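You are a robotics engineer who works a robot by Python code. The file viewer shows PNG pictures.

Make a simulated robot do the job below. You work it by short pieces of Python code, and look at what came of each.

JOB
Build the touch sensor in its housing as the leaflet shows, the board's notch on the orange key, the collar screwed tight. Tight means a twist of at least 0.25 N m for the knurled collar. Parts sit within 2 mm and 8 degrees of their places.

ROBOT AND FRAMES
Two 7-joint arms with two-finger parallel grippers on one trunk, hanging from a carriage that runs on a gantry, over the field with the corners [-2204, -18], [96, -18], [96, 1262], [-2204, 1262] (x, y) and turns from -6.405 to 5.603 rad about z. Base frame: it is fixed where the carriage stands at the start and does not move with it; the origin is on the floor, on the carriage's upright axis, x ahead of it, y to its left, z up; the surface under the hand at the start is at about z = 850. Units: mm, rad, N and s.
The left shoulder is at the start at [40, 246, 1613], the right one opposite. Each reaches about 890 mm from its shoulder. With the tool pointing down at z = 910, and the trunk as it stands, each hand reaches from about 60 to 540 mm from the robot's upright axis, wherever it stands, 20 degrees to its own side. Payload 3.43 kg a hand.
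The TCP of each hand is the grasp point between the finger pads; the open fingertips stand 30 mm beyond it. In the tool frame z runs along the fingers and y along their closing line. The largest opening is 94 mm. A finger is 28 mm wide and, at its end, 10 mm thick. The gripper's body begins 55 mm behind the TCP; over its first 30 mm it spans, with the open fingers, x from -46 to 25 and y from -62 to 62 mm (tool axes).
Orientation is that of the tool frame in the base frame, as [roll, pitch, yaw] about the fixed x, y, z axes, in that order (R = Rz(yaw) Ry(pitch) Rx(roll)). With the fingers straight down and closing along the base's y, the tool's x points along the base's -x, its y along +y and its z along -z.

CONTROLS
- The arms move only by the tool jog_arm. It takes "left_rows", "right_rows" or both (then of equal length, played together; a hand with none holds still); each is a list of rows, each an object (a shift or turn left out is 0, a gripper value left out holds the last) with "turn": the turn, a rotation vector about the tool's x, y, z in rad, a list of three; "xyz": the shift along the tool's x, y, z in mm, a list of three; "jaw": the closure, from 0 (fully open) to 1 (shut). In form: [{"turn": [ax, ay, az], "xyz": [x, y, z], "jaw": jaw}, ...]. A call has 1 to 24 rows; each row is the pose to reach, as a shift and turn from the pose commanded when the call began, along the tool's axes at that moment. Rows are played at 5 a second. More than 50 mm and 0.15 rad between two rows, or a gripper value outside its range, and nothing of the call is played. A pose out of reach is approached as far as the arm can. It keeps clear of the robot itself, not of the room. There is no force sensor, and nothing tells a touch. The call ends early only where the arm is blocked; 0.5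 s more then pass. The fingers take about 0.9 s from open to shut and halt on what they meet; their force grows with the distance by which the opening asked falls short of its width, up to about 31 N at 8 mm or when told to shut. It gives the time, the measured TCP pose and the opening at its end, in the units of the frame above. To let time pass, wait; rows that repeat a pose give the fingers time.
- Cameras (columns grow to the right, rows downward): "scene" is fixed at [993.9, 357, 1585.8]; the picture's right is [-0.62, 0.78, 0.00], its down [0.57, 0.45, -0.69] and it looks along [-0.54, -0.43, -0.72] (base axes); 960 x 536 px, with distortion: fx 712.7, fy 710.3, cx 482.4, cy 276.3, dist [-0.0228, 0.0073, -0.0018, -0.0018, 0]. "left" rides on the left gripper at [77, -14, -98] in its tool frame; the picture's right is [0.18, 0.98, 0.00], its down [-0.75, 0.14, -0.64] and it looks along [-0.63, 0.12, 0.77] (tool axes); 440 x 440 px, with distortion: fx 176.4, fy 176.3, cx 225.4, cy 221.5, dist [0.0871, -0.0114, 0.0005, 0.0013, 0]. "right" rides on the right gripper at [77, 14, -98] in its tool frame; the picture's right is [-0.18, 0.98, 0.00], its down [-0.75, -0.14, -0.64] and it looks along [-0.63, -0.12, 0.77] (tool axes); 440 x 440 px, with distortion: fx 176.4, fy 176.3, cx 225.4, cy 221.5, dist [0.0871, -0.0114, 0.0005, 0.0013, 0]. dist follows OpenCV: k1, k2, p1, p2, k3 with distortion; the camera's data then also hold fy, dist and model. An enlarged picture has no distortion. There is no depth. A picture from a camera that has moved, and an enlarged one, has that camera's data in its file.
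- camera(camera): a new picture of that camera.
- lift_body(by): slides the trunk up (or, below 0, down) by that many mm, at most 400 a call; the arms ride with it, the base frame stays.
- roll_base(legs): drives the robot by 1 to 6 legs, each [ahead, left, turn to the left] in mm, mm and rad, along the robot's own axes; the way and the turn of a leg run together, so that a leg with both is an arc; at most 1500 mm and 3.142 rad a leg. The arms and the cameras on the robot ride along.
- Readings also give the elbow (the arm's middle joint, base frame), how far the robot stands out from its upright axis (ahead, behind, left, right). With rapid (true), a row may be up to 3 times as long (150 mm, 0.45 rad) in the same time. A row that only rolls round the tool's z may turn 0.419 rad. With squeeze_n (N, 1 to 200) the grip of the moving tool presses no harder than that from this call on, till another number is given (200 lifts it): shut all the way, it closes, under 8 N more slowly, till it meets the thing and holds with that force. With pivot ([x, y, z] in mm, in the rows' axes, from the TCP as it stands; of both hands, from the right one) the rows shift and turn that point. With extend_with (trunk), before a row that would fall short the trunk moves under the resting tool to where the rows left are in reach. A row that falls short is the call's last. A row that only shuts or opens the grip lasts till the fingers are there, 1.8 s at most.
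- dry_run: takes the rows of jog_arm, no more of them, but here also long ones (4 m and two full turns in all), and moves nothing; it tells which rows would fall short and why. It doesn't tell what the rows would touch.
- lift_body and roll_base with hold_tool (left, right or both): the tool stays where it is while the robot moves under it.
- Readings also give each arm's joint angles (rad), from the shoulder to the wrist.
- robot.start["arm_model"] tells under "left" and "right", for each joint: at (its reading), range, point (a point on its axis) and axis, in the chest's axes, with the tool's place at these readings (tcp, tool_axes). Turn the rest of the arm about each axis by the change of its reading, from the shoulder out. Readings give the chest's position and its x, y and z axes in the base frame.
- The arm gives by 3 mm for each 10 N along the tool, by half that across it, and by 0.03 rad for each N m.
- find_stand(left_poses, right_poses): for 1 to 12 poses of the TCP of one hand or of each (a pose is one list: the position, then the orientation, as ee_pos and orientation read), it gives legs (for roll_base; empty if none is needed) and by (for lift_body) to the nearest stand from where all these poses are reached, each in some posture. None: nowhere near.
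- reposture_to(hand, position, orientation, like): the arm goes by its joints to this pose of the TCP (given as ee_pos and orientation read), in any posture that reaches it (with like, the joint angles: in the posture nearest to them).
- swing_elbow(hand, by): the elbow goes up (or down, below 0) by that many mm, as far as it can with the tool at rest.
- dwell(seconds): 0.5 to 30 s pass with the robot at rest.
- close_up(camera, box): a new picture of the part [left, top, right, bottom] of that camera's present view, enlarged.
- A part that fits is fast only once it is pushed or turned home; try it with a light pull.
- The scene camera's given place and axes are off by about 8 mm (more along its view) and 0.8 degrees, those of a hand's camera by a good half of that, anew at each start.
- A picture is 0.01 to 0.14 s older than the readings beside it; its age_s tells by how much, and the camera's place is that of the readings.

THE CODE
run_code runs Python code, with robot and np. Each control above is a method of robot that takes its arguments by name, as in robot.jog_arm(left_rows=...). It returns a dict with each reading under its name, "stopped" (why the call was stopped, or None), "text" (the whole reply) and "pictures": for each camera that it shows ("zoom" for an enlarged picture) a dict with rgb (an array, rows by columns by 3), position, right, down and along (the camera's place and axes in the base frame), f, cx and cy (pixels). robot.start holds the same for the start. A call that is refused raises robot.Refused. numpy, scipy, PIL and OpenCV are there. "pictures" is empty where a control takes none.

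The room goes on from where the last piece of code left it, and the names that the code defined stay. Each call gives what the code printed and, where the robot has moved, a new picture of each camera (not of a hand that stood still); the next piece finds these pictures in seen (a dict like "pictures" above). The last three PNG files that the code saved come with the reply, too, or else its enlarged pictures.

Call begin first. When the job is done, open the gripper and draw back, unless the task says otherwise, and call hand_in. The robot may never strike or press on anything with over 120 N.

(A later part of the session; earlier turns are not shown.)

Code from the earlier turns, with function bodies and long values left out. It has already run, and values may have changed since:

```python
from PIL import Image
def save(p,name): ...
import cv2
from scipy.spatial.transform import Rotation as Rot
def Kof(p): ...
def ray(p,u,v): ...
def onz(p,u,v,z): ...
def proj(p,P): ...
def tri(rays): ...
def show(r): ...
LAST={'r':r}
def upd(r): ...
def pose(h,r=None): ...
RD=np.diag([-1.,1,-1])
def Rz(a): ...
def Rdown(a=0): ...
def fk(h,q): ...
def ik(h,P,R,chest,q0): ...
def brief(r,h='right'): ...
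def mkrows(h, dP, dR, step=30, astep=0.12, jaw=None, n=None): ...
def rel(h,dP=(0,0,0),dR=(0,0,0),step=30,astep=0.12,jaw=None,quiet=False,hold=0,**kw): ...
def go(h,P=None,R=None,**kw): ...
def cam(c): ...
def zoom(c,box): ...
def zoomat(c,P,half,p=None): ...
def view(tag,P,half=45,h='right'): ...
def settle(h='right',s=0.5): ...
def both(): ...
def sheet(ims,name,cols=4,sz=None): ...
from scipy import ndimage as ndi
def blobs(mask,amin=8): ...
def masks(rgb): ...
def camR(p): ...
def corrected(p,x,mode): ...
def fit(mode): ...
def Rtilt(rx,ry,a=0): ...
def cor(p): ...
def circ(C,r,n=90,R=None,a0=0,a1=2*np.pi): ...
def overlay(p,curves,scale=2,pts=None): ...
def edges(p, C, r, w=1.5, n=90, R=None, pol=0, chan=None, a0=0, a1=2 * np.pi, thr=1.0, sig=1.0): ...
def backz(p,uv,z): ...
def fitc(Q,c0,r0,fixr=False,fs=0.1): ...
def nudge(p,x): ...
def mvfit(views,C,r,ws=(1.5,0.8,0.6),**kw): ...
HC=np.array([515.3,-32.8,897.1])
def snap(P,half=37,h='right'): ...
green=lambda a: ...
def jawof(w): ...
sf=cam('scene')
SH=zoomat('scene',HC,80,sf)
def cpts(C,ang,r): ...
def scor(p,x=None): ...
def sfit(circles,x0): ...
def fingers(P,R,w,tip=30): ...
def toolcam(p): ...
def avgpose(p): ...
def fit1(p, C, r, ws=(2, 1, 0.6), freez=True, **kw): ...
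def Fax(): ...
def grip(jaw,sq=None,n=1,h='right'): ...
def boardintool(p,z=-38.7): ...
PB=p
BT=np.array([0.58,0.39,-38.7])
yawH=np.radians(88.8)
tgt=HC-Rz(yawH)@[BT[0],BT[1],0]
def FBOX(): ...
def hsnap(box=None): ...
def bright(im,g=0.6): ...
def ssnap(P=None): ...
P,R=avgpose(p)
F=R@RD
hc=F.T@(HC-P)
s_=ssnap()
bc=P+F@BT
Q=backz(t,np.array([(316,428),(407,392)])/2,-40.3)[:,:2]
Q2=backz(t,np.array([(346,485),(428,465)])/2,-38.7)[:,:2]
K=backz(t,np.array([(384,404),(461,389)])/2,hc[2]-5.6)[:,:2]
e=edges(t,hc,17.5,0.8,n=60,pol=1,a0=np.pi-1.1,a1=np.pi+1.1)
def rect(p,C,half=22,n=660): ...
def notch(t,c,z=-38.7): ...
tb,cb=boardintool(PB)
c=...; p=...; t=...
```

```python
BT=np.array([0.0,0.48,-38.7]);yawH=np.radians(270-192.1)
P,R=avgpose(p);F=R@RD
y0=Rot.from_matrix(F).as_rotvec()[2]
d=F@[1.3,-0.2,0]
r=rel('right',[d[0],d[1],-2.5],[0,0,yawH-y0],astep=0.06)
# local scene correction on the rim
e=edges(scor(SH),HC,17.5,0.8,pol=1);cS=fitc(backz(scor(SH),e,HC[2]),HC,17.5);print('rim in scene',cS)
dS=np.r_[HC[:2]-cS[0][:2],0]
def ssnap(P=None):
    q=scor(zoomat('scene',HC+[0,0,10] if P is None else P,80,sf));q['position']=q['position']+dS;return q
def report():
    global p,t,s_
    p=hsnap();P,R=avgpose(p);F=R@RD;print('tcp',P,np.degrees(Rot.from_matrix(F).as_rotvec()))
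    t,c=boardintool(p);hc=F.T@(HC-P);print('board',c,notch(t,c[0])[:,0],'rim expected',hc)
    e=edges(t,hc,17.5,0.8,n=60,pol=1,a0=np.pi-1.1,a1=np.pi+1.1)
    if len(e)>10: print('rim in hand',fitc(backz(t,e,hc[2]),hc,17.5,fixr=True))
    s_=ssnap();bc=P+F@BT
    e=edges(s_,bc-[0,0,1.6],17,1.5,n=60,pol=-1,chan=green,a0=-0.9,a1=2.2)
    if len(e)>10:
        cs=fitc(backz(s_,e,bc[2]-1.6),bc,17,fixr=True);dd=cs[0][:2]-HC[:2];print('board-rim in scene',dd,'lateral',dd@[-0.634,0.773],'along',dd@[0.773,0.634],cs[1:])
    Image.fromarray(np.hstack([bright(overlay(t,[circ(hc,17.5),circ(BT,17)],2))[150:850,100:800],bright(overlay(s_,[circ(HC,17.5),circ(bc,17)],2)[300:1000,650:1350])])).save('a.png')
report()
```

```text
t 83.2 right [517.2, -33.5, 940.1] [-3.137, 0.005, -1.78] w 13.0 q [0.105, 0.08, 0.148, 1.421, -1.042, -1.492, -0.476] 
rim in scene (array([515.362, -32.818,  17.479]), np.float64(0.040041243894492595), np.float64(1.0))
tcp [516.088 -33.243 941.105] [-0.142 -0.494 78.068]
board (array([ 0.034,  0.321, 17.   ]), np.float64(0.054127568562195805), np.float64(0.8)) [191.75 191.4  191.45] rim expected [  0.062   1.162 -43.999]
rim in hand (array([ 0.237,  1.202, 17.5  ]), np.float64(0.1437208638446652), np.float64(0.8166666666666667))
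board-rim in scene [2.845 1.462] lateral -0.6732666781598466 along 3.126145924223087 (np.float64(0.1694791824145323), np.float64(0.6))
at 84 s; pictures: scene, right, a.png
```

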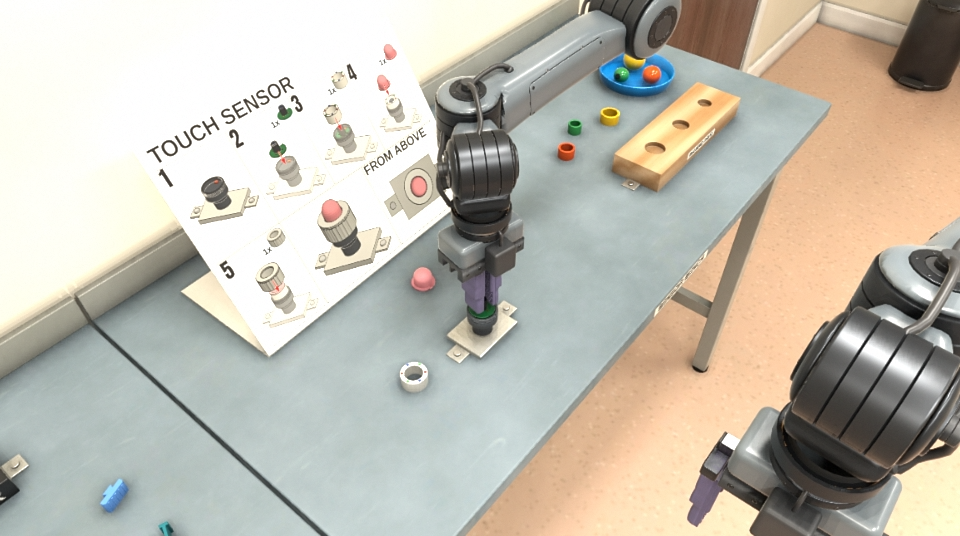

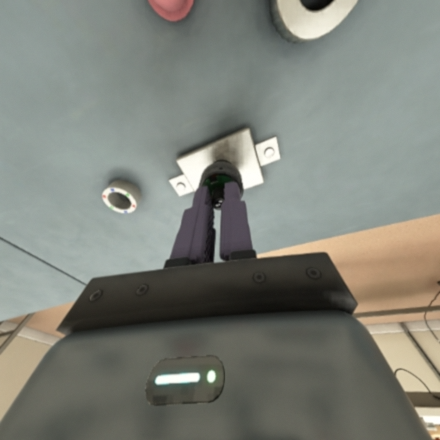

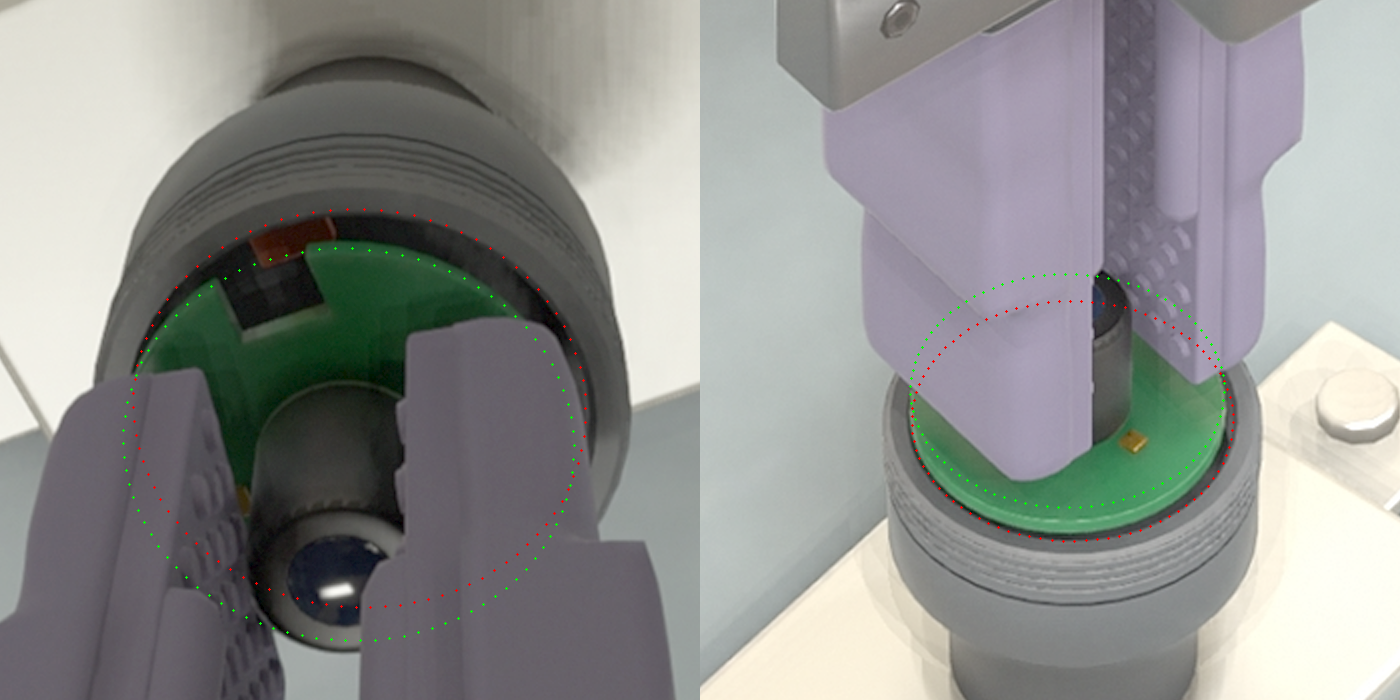

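```python
az=np.radians(-55)
RL=Rz(az)@Rot.from_rotvec([0,-np.radians(58),0]).as_matrix()@RD
camL=HC+280*np.array([-np.cos(az),-np.sin(az),0])+[0,0,18]
PL=camL-RL@[77,-14,-98];print(PL,RL)
def dry(h,P,R):
    P0,R0=pose(h);rows=mkrows(h,np.array(P)-P0,Rot.from_matrix(R@R0.T).as_rotvec(),n=12)
    return robot.dry_run(**{h+'_rows':rows})['text']
mid=PL+[0,130,70]
print(dry('left',mid,RL))
print(ik('left',PL,RL,np.array(LAST['r']['chest position']),np.array(LAST['r']['left_joint angles'])))
```

```text
[437.24  103.089 928.468] [[-0.304  0.819  0.486]
 [ 0.434  0.574 -0.695]
 [-0.848  0.    -0.53 ]]
every row is in reach
(array([-0.146, -0.003, -0.644,  1.368, -0.23 , -0.275, -0.188]), np.float64(0.008275957611969089))
at 84 s; pictures: scene
```

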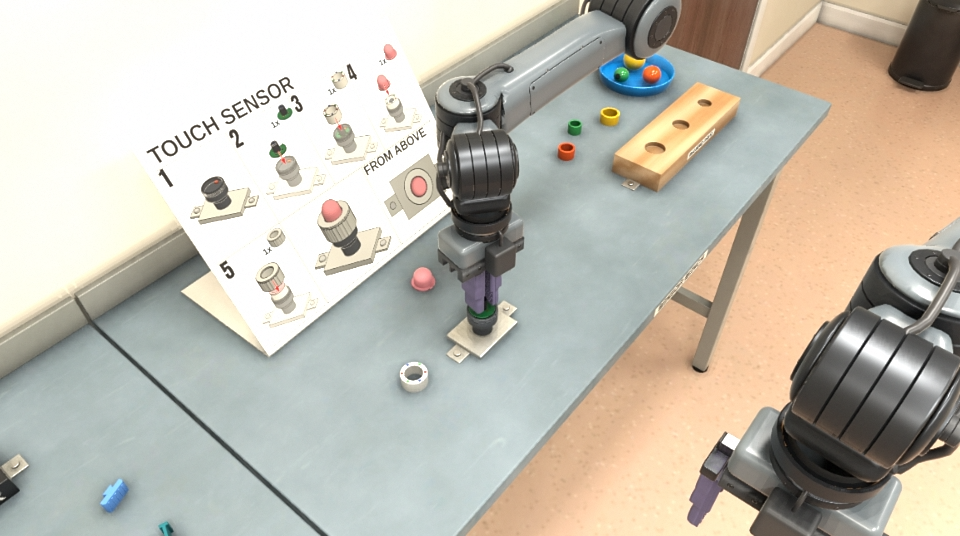

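```python
rel('right',[0,0,20],step=8)
r=go('left',mid,RL,step=25,astep=0.08)
r=go('left',PL,RL,step=20);print(r['text'])
settle()
lf=cam('left');save(zoomat('left',HC+[0,0,15],37,lf),'a.png')
```

```text
t 84.8 right [516.6, -33.8, 960.9] [-3.14, -0.002, -1.781] w 13.0 q [0.113, 0.003, 0.244, 1.475, -1.103, -1.602, -0.503] 
t 89.6 left [436.3, 234.2, 999.2] [3.138, 1.006, 2.177] w 93.6 q [-0.347, 0.131, -0.29, 1.799, -0.607, -0.438, -0.077] 
t 91.6 left [437.6, 102.5, 929.2] [3.138, 1.017, 2.179] w 93.6 q [-0.22, -0.11, -0.476, 1.361, -0.325, -0.304, -0.356] 
time_s: 91.6
left_ee_pos: [437.6, 102.5, 929.2]
left_orientation: [3.138, 1.017, 2.179]
left_width: 93.6
left_joint angles: [-0.22, -0.11, -0.476, 1.361, -0.325, -0.304, -0.356]
left_elbow: [74.7, 425.3, 1176.6]
right_ee_pos: [516.4, -33.6, 960.9]
right_orientation: [-3.14, 0.0, -1.781]
right_width: 13.0
right_joint angles: [0.108, 0.002, 0.241, 1.482, -1.075, -1.6, -0.527]
right_elbow: [189.1, -24.0, 1172.3]
left joints allow a turn about the tool's z of: [4.363, -0.175]
trunk travel left (down, up): [-661.0, 120.0]
robot x, y, heading: [81.6, 235.6, 0.001]
stands out: [489.0, 94.0, 310.0, 375.0]
chest position: [81.4, 230.5, 1508.3]
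chest axes: [[1.0, -0.0006, 0.0], [0.0006, 1.0, 0.0001], [0.0, -0.0001, 1.0]]
at 92 s; pictures: scene, right, left, a.png
```

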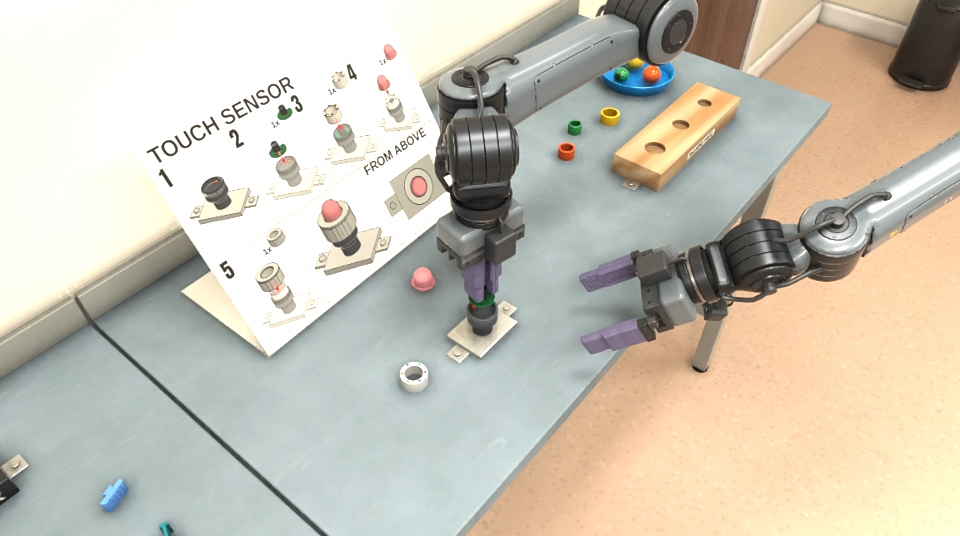

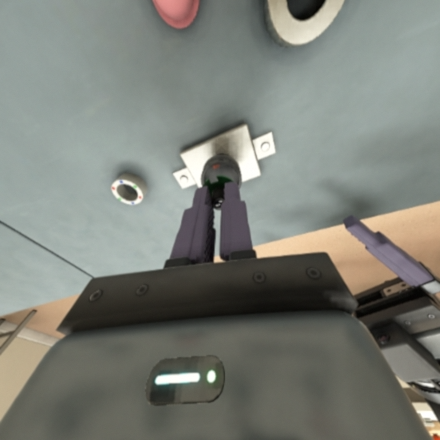

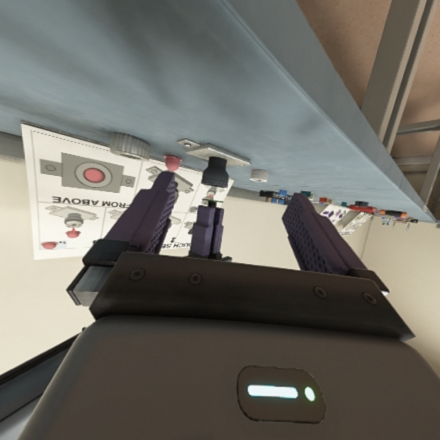

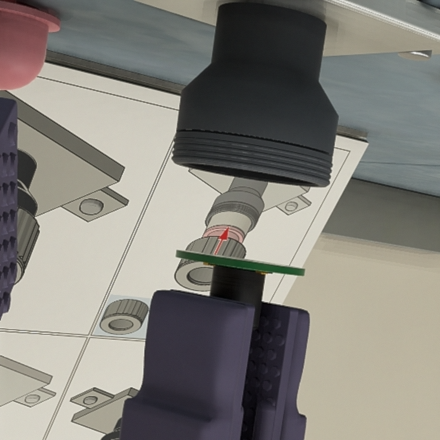

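```python
def vrect(p,C,half=35,ppm=12,hz=None):
    d=np.array(C)-p['position'];d[2]=0;d/=np.linalg.norm(d);u=np.array([d[1],-d[0],0])  # u: to the right as seen
    hz=hz or half
    gx=(np.arange(2*half*ppm)+.5)/ppm-half;gz=hz-(np.arange(2*hz*ppm)+.5)/ppm;X,Z=np.meshgrid(gx,gz)
    Q=np.array(C)+X.ravel()[:,None]*u+Z.ravel()[:,None]*[0,0,1]
    uv=proj(p,Q).reshape(len(gz),len(gx),2).astype(np.float32)
    return cv2.remap(p['rgb'],uv[...,0],uv[...,1],cv2.INTER_CUBIC),u
def grid(im,C,half=35,ppm=12,hz=None):
    hz=hz or half;im=im.copy()
    for z in range(int(np.ceil((C[2]-hz)/5)*5),int(C[2]+hz),5):
        y=int(round((C[2]+hz-z)*ppm));cv2.line(im,(0,y),(25,y),(255,0,0),1);cv2.putText(im,str(z),(27,y+4),0,0.4,(255,0,0),1)
        for x in range(-30,31,5): cv2.circle(im,(int((x+half)*ppm),y),1,(255,0,0) if x else (0,255,255),-1)
    return im
LBOX=None
dL=np.zeros(3)
def lsnap(P=None,half=37):
    q=zoomat('left',HC+[0,0,12] if P is None else P,half,lf);q=dict(q);q['position']=np.array(q['position'])+dL;return q
l=lsnap();C=np.array([HC[0],HC[1],908]);im,u=vrect(l,C);print(u,l['position'])
Image.fromarray(grid(bright(im),C)).save('a.png')
```

```text
[-0.817 -0.576  0.   ] [354.5 195.4 914.6]
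at 92 s; pictures: a.png
```

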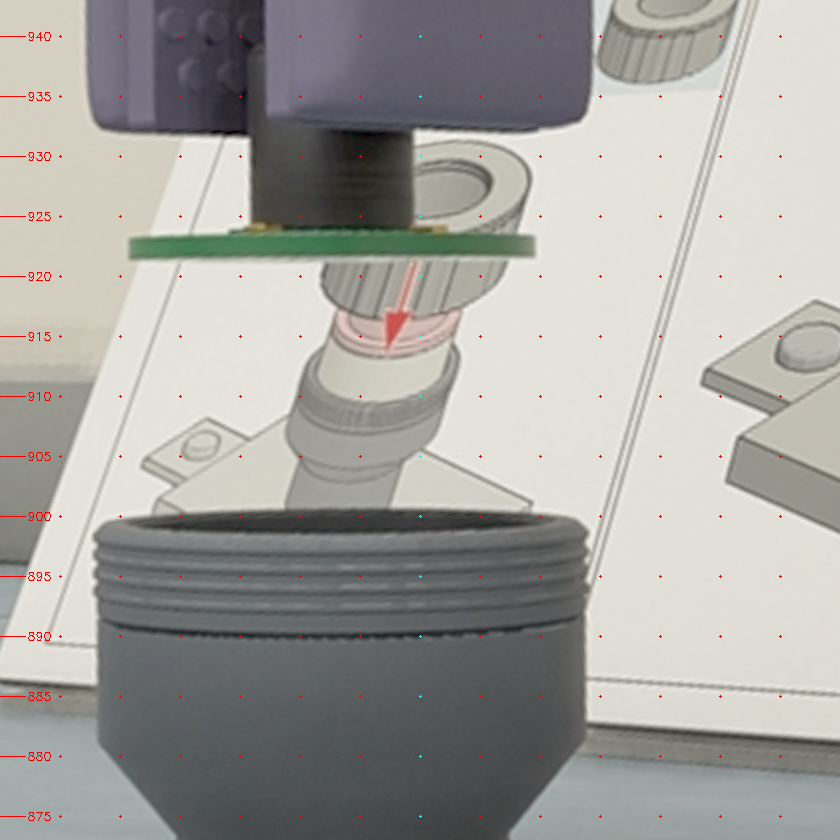

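```python
uL=u.copy();dL=6.5*uL+np.array([0,0,-2.5])
uS=np.array([-0.634,0.773,0])
def side(z=905,name='b.png',half=30):
    global l,lim
    l=lsnap([HC[0],HC[1],z]);C=np.array([HC[0],HC[1],z]);lim,_=vrect(l,C,half,12,22);Image.fromarray(grid(bright(lim),C,half,12,22)).save(name);return lim
def boardside(im,z=905,half=30,hz=22):
    m=green(im.astype(np.float32))>22;l_,n=ndi.label(m);k=np.argmax([(l_==i).sum() for i in range(1,n+1)])+1;ys,xs=np.nonzero(l_==k)
    print('board side: u',(xs.min()+xs.max()+1)/24-half,'w',(xs.max()-xs.min()+1)/12,'z top/bot',z+hz-np.percentile(ys,[3,97])/12)
def houseside(im,z=905,half=30,hz=22,zz=886):
    row=im[int((z+hz-zz)*12)-4:int((z+hz-zz)*12)+4].astype(float).mean((0,2));d=np.gradient(row)
    a=np.argmin(d[:int((half-17)*12)]);b=np.argmax(d[int((half+17)*12):])+int((half+17)*12);print('housing side: u',(a+b+1)/24-half,'w',(b-a)/12)
rel('right',0.8*uL+0.6*uS+[0,0,-19.5],step=6)
report();im=side();boardside(im);houseside(im)
```

```text
t 93.2 right [515.7, -34.4, 941.1] [-3.14, 0.0, -1.781] w 13.0 q [0.103, 0.073, 0.15, 1.424, -1.021, -1.506, -0.499] 
tcp [515.429 -33.961 941.639] [-0.144 -0.033 78.002]
board (array([ 0.074,  0.432, 17.   ]), np.float64(0.06387443480199195), np.float64(0.8620689655172413)) [192.2  192.05 191.95] rim expected [  1.156   0.463 -44.537]
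rim in hand (array([ 0.968,  0.271, 17.5  ]), np.float64(0.11680370999740042), np.float64(0.6833333333333333))
board-rim in scene [ 0.094 -0.73 ] lateral -0.6237913259787115 along -0.38994882612615045 (np.float64(0.07683242432537085), np.float64(0.7567567567567568))
board side: u -0.375 w 33.083333333333336 z top/bot [901. 898.]
housing side: u 0.0 w 40.75
at 94 s; pictures: scene, right, a.png, b.png
```

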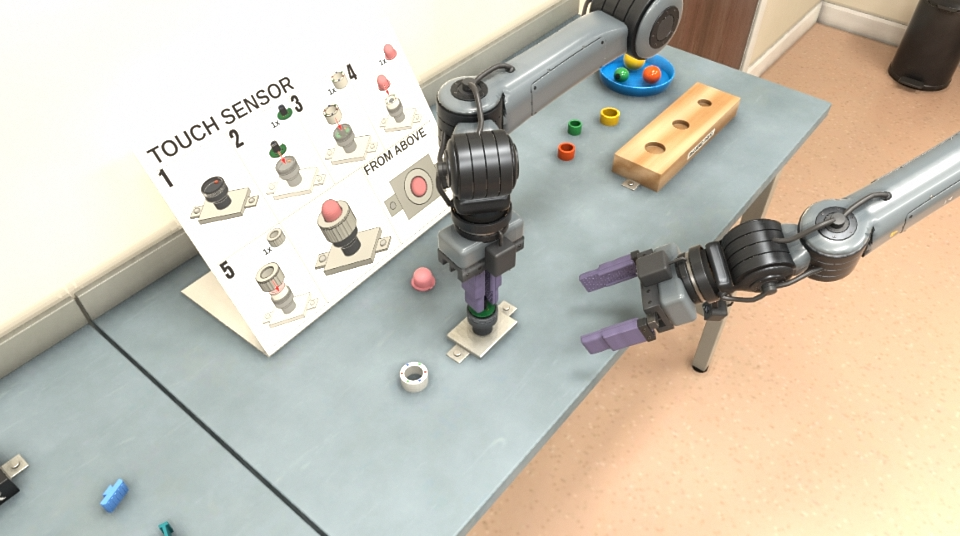

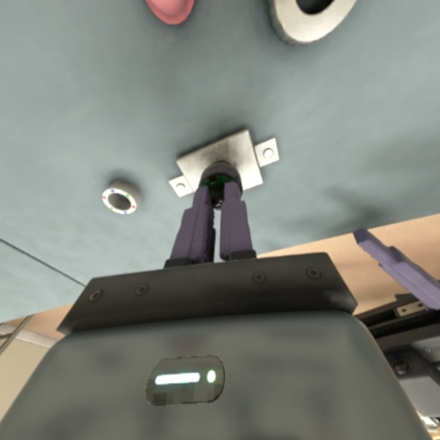

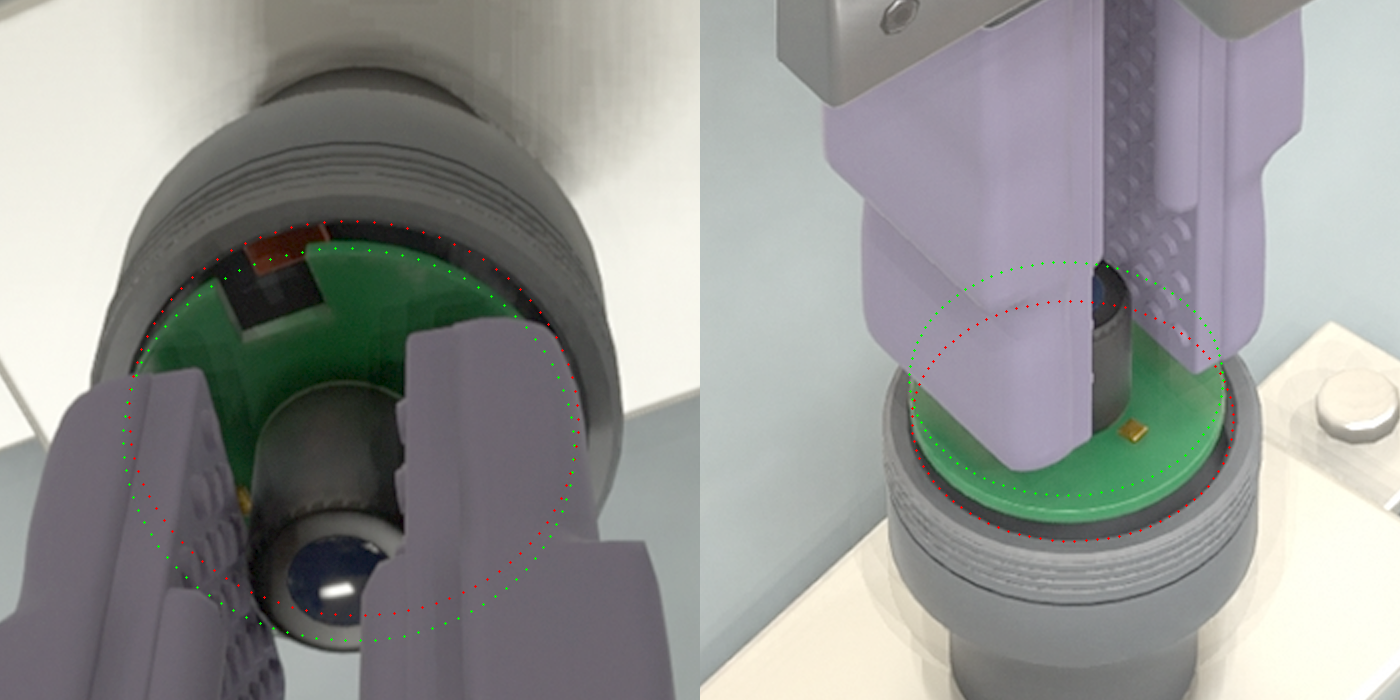

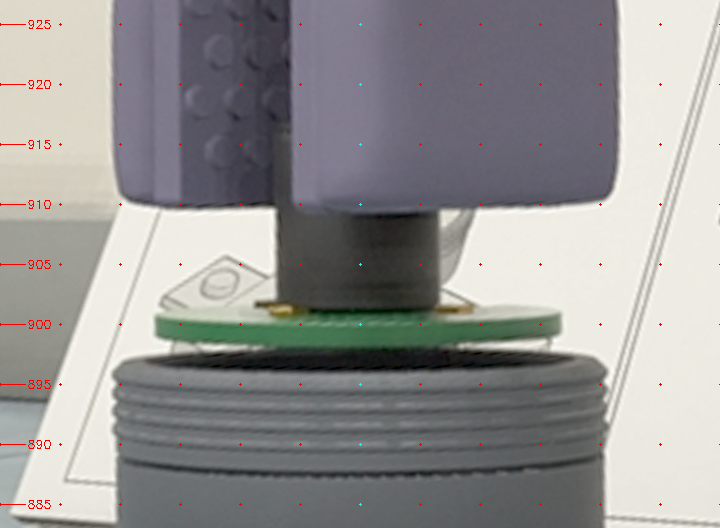

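```python
rel('right',[-0.2,0.35,0]);rel('right',[0,0,-5],step=1)
report();im=side()
```

```text
t 94.2 right [514.8, -32.5, 940.7] [-3.14, 0.0, -1.781] w 13.0 q [0.101, 0.073, 0.15, 1.428, -1.023, -1.506, -0.497] 
t 95.5 right [516.5, -33.5, 938.6] [-3.141, 0.0, -1.78] w 13.0 q [0.101, 0.08, 0.14, 1.421, -1.016, -1.497, -0.496] 
tcp [515.696 -33.037 939.086] [-0.097 -0.019 78.021]
board (array([ 0.273,  0.614, 17.   ]), np.float64(0.07028003605997313), np.float64(0.711864406779661)) [192.2  192.2  191.95] rim expected [  0.181   0.496 -41.985]
rim in hand (array([ 0.079,  0.125, 17.5  ]), np.float64(0.07218938526860796), np.float64(0.9245283018867925))
board-rim in scene [0.874 1.494] lateral 0.6009509637080913 along 1.622795588675116 (np.float64(0.050310023940141946), np.float64(1.0))
at 96 s; pictures: scene, a.png, b.png
```

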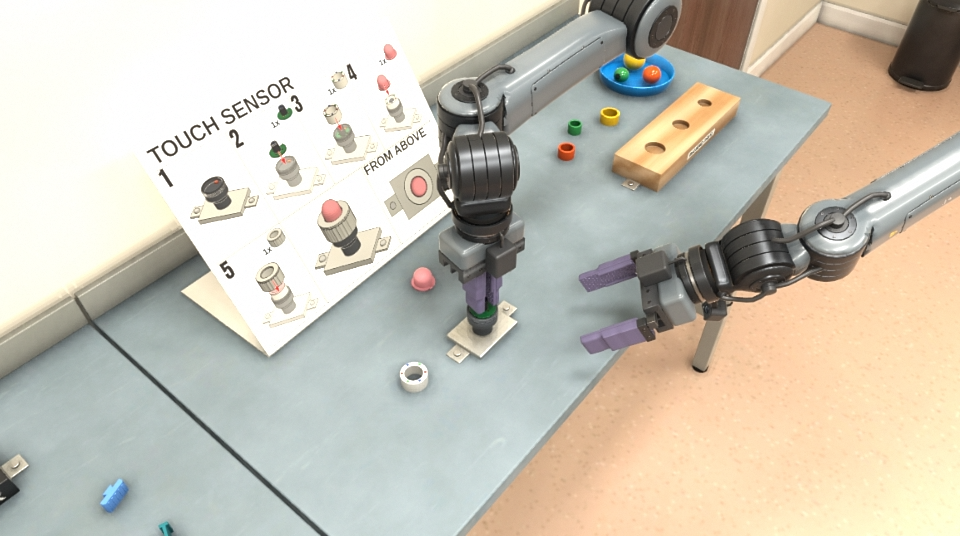

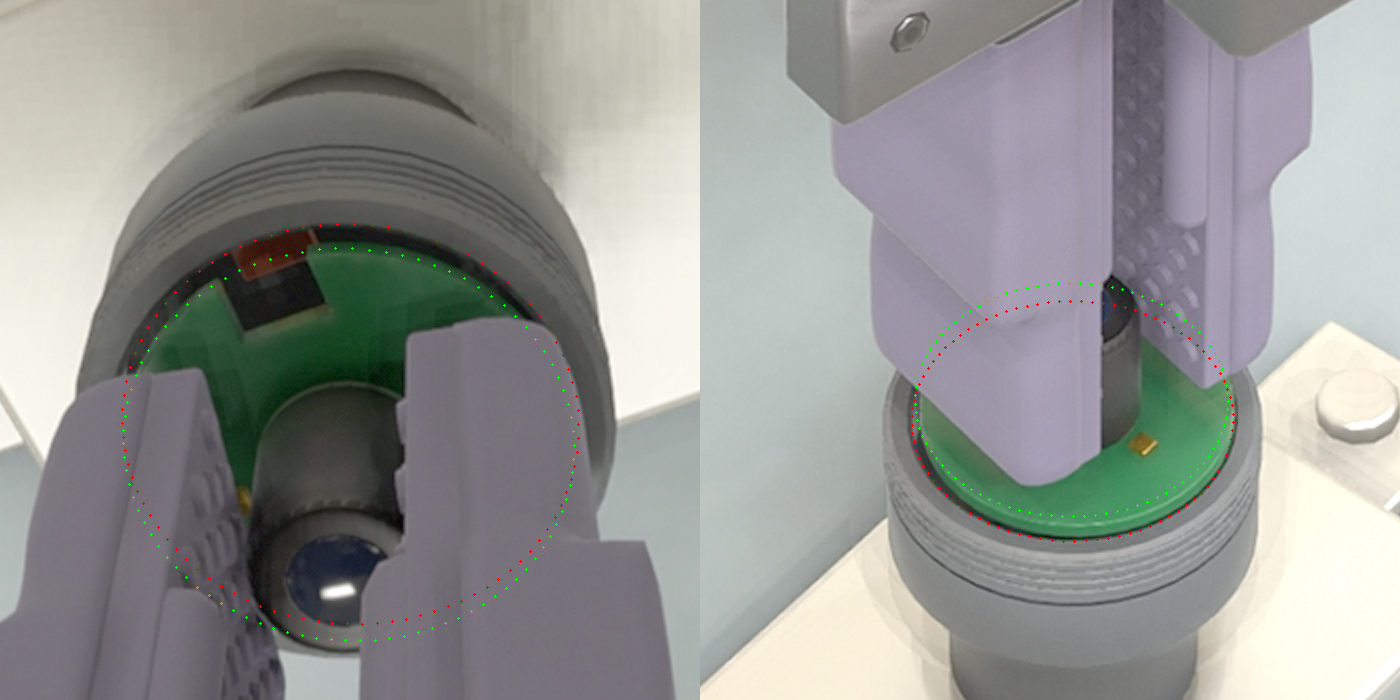

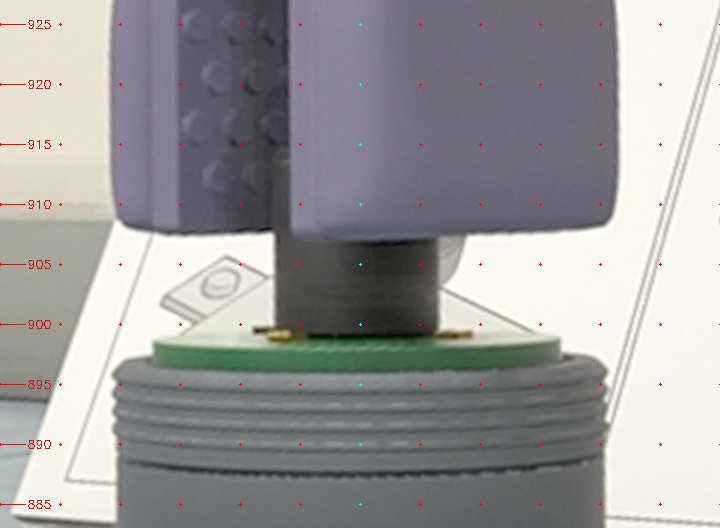

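```python
rel('right',[0,0,2.6],step=1.5);rel('right',-0.6*uS+0.2*uL)
report();im=side()
```

```text
t 96.6 right [516.5, -33.5, 938.6] [-3.141, 0.0, -1.781] w 13.0 q [0.101, 0.079, 0.141, 1.421, -1.016, -1.499, -0.497] 
t 96.9 right [516.4, -33.5, 938.6] [-3.14, 0.0, -1.78] w 13.0 q [0.101, 0.08, 0.14, 1.421, -1.016, -1.497, -0.496] 
tcp [515.699 -33.025 939.061] [-0.087 -0.112 77.979]
board (array([ 0.287,  0.617, 17.   ]), np.float64(0.07815925789250855), np.float64(0.711864406779661)) [192.3 192.2 191.9] rim expected [  0.115   0.53  -41.96 ]
rim in hand (array([ 0.025,  0.065, 17.5  ]), np.float64(0.06685650870280391), np.float64(0.9259259259259259))
board-rim in scene [0.823 1.455] lateral 0.6032368951289323 along 1.5587377478711921 (np.float64(0.04487050774327983), np.float64(0.918918918918919))
at 97 s; pictures: scene, a.png, b.png
```

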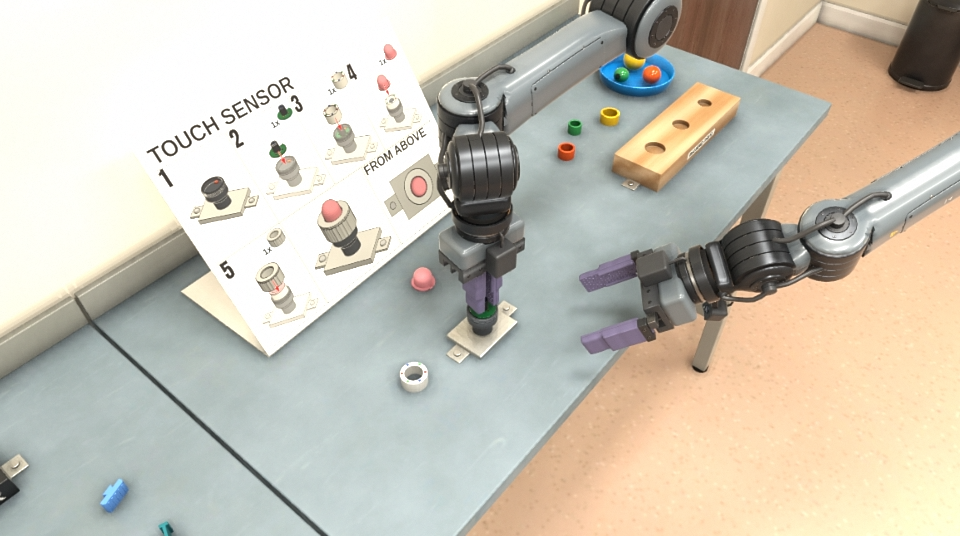

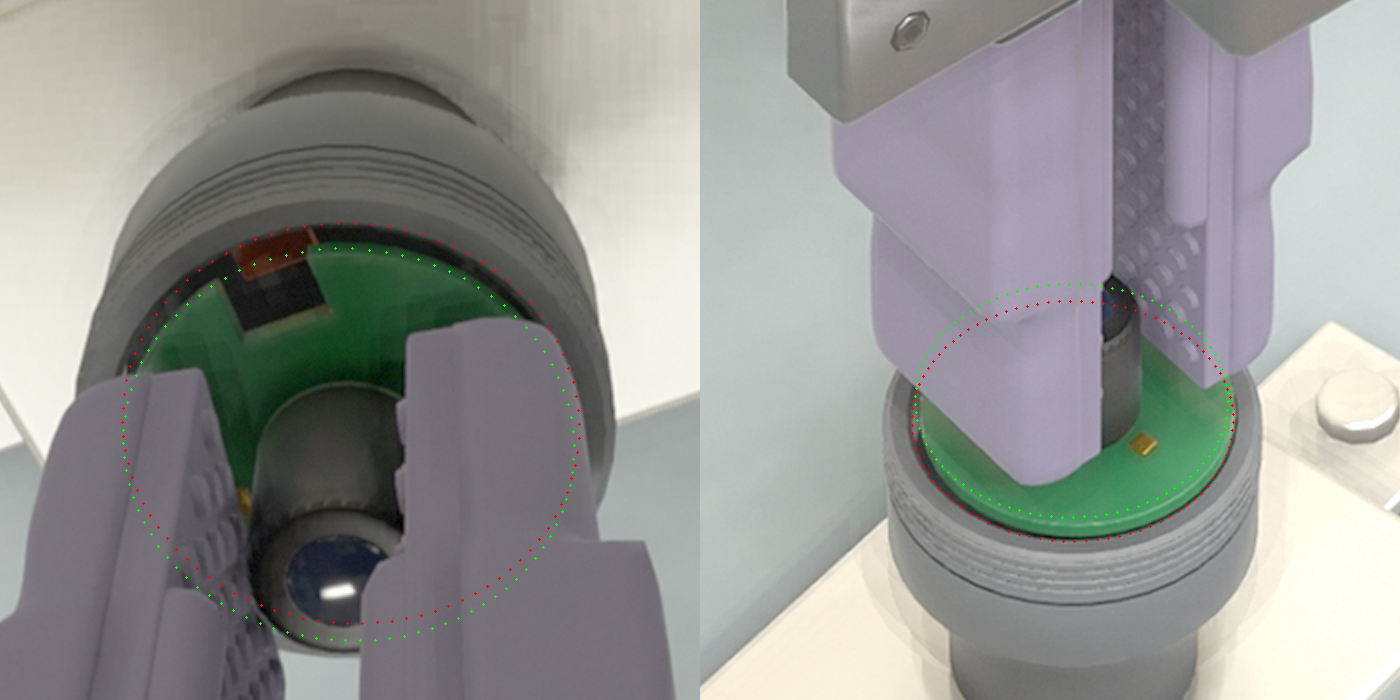

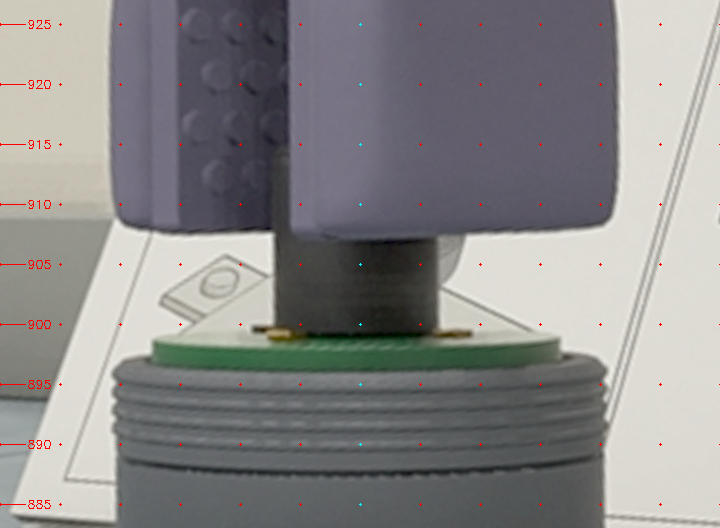

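```python
rel('right',[0,0,1.5],step=1.5,hold=2)
report();im=side()
```

```text
t 98.3 right [516.5, -33.7, 939.4] [-3.14, 0.0, -1.781] w 13.0 q [0.103, 0.075, 0.148, 1.424, -1.021, -1.504, -0.499] 
tcp [516.047 -33.793 940.514] [-0.123 -0.045 78.062]
board (array([ 0.083,  0.417, 17.   ]), np.float64(0.04194226794703049), np.float64(0.8620689655172413)) [191.65 191.45 191.4 ] rim expected [  0.846   1.023 -43.412]
rim in hand (array([ 0.63 ,  0.701, 17.5  ]), np.float64(0.11374070665827318), np.float64(0.7666666666666667))
board-rim in scene [1.506 0.287] lateral -0.7324411274394053 along 1.3460680130030156 (np.float64(0.08182089100123591), np.float64(0.7380952380952381))
at 99 s; pictures: scene, a.png, b.png
```

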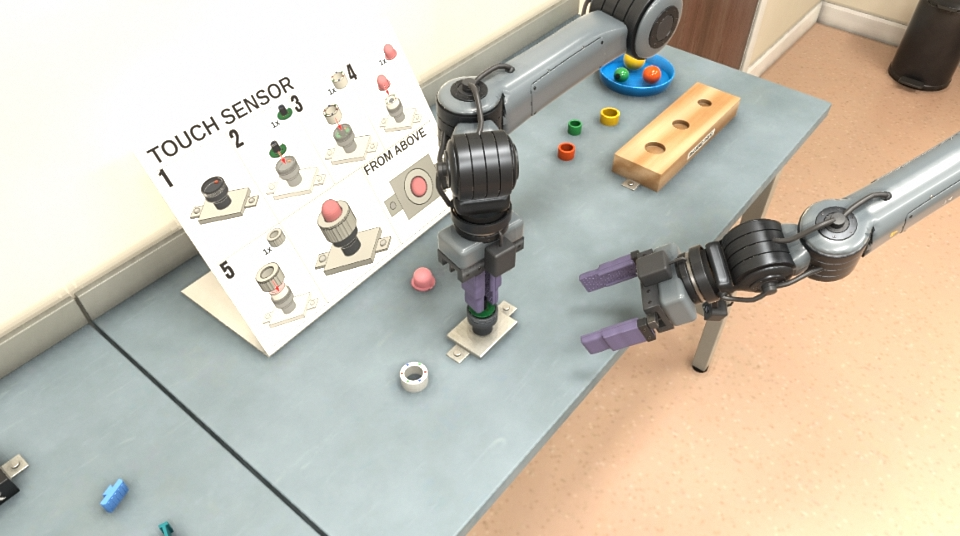

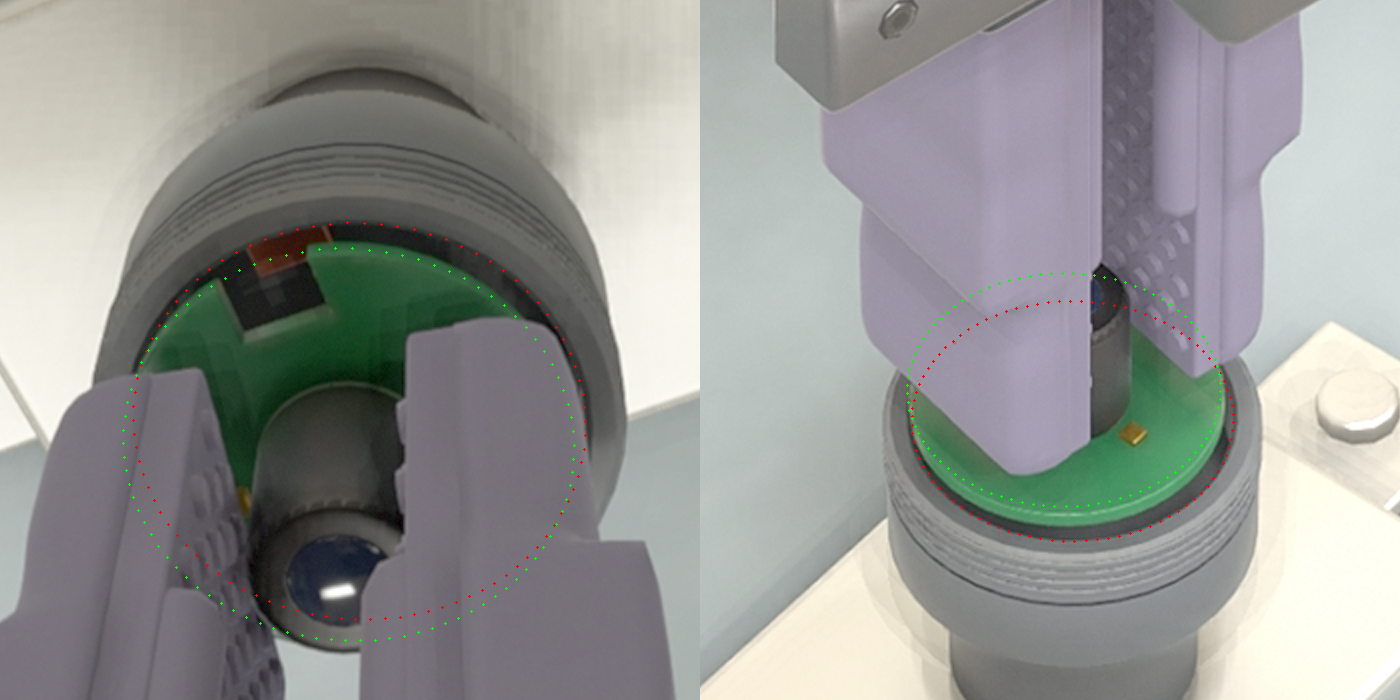

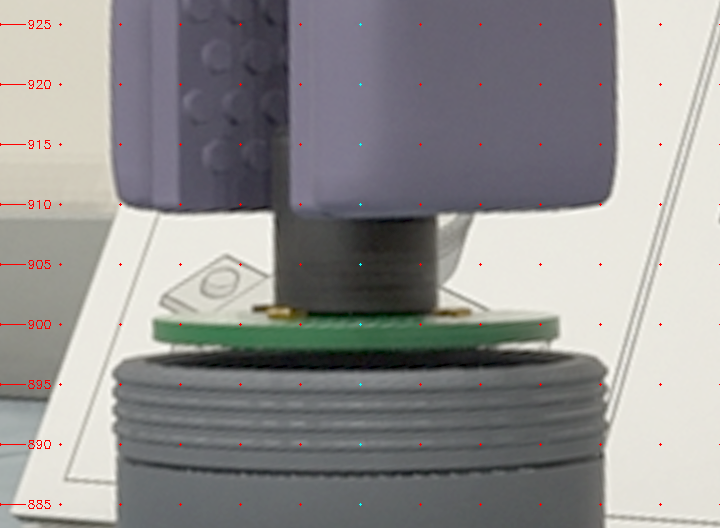

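```python
def barrel(im,z=905,half=30,hz=22,zz=904):
    row=im[int((z+hz-zz)*12)-4:int((z+hz-zz)*12)+4].astype(float).mean((0,2));d=np.gradient(row)
    a=np.argmin(d[int((half-10)*12):int((half-4)*12)])+int((half-10)*12);b=np.argmax(d[int((half+4)*12):int((half+10)*12)])+int((half+4)*12)
    col=im[:,int((half-14)*12):int((half-12)*12)].astype(float).mean((1,2));d=np.gradient(col);k=np.argmax(d[:int((z+hz-898.3)*12)])
    print('barrel u',round((a+b+1)/24-half,2),'w',round((b-a)/12,2),'fingertip z',round(z+hz-(k+.5)/12,2))
barrel(im)
rel('right',0.55*uS+0.3*uL+[0,0,-1.2],step=0.5,hold=2)
report();im=side();barrel(im)
```

```text
barrel u 0.29 w 14.83 fingertip z 909.12
t 99.9 right [514.7, -33.5, 938.6] [-3.14, 0.0, -1.781] w 13.0 q [0.099, 0.079, 0.141, 1.424, -1.018, -1.497, -0.496] 
tcp [514.205 -33.211 939.184] [-0.145 -0.074 78.022]
board (array([ 0.348,  0.696, 17.   ]), np.float64(0.08411882510148772), np.float64(0.6666666666666666)) [192.5 192.4 192.2] rim expected [  0.652  -0.877 -42.086]
rim in hand (array([ 0.195, -0.973, 17.5  ]), np.float64(0.12084383714423552), np.float64(0.8305084745762712))
board-rim in scene [-0.097  1.177] lateral 0.9711524580862176 along 0.6716164391239442 (np.float64(0.11657157565658594), np.float64(0.896551724137931))
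barrel u 0.58 w 14.08 fingertip z 907.46
at 100 s; pictures: scene, a.png, b.png
```

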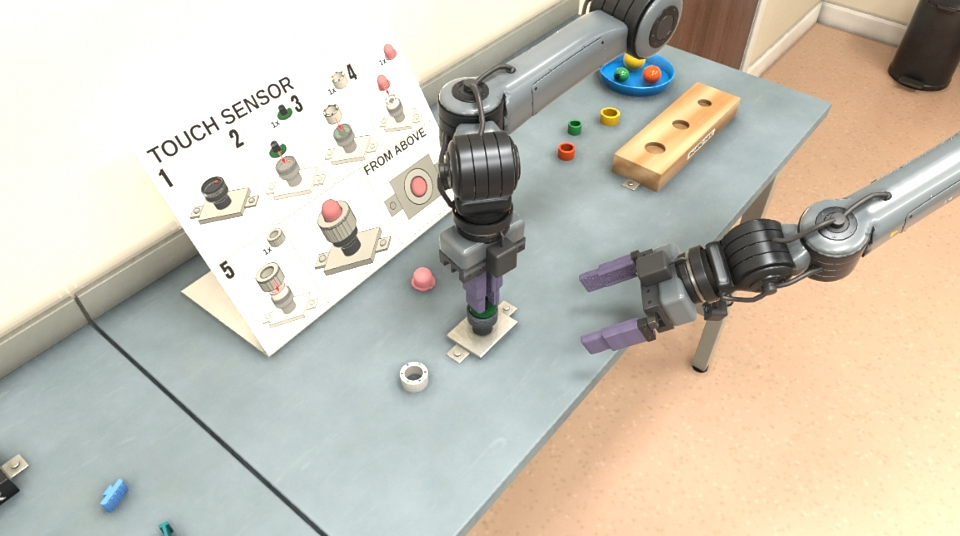

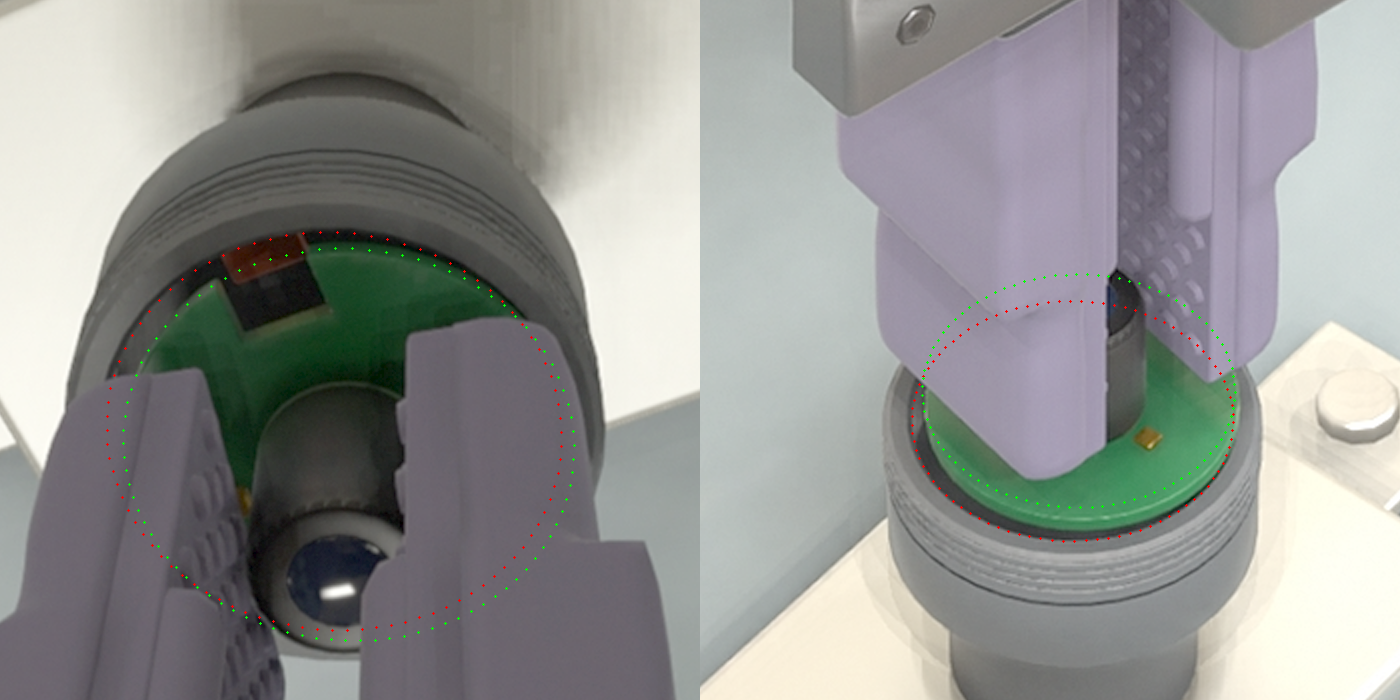

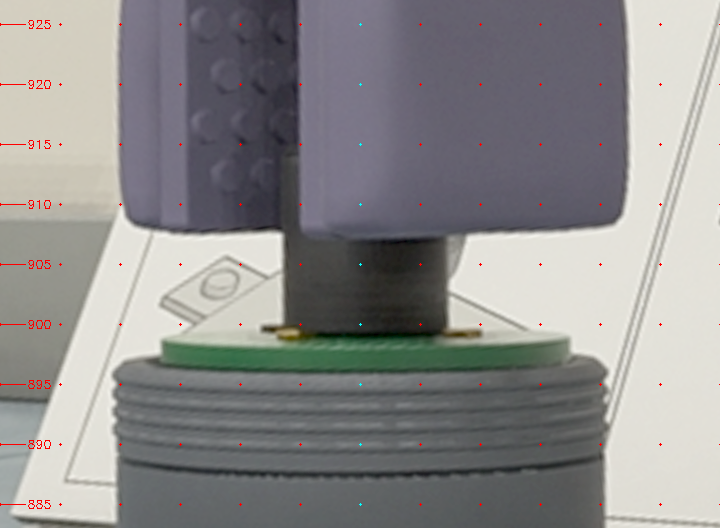

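```python
rel('right',-0.45*uS-0.25*uL+[0,0,-0.3],step=0.3,hold=2)
report();im=side();barrel(im)
```

```text
t 101.5 right [515.8, -32.8, 938.1] [-3.14, 0.0, -1.781] w 13.0 q [0.101, 0.08, 0.143, 1.422, -1.018, -1.497, -0.497] 
tcp [514.916 -33.653 938.926] [-0.122 -0.01  78.012]
board (array([ 0.204,  0.549, 17.   ]), np.float64(0.027301620091586543), np.float64(1.0)) [192.15 192.05 191.95] rim expected [  0.961  -0.13  -41.825]
rim in hand (array([ 0.704,  0.047, 17.5  ]), np.float64(0.10069779838453918), np.float64(0.8620689655172413))
board-rim in scene [0.43  0.282] lateral -0.05481273846398567 along 0.5115955776161141 (np.float64(0.08603046483737664), np.float64(0.8571428571428571))
barrel u 0.33 w 13.75 fingertip z 907.54
at 102 s; pictures: scene, a.png, b.png
```

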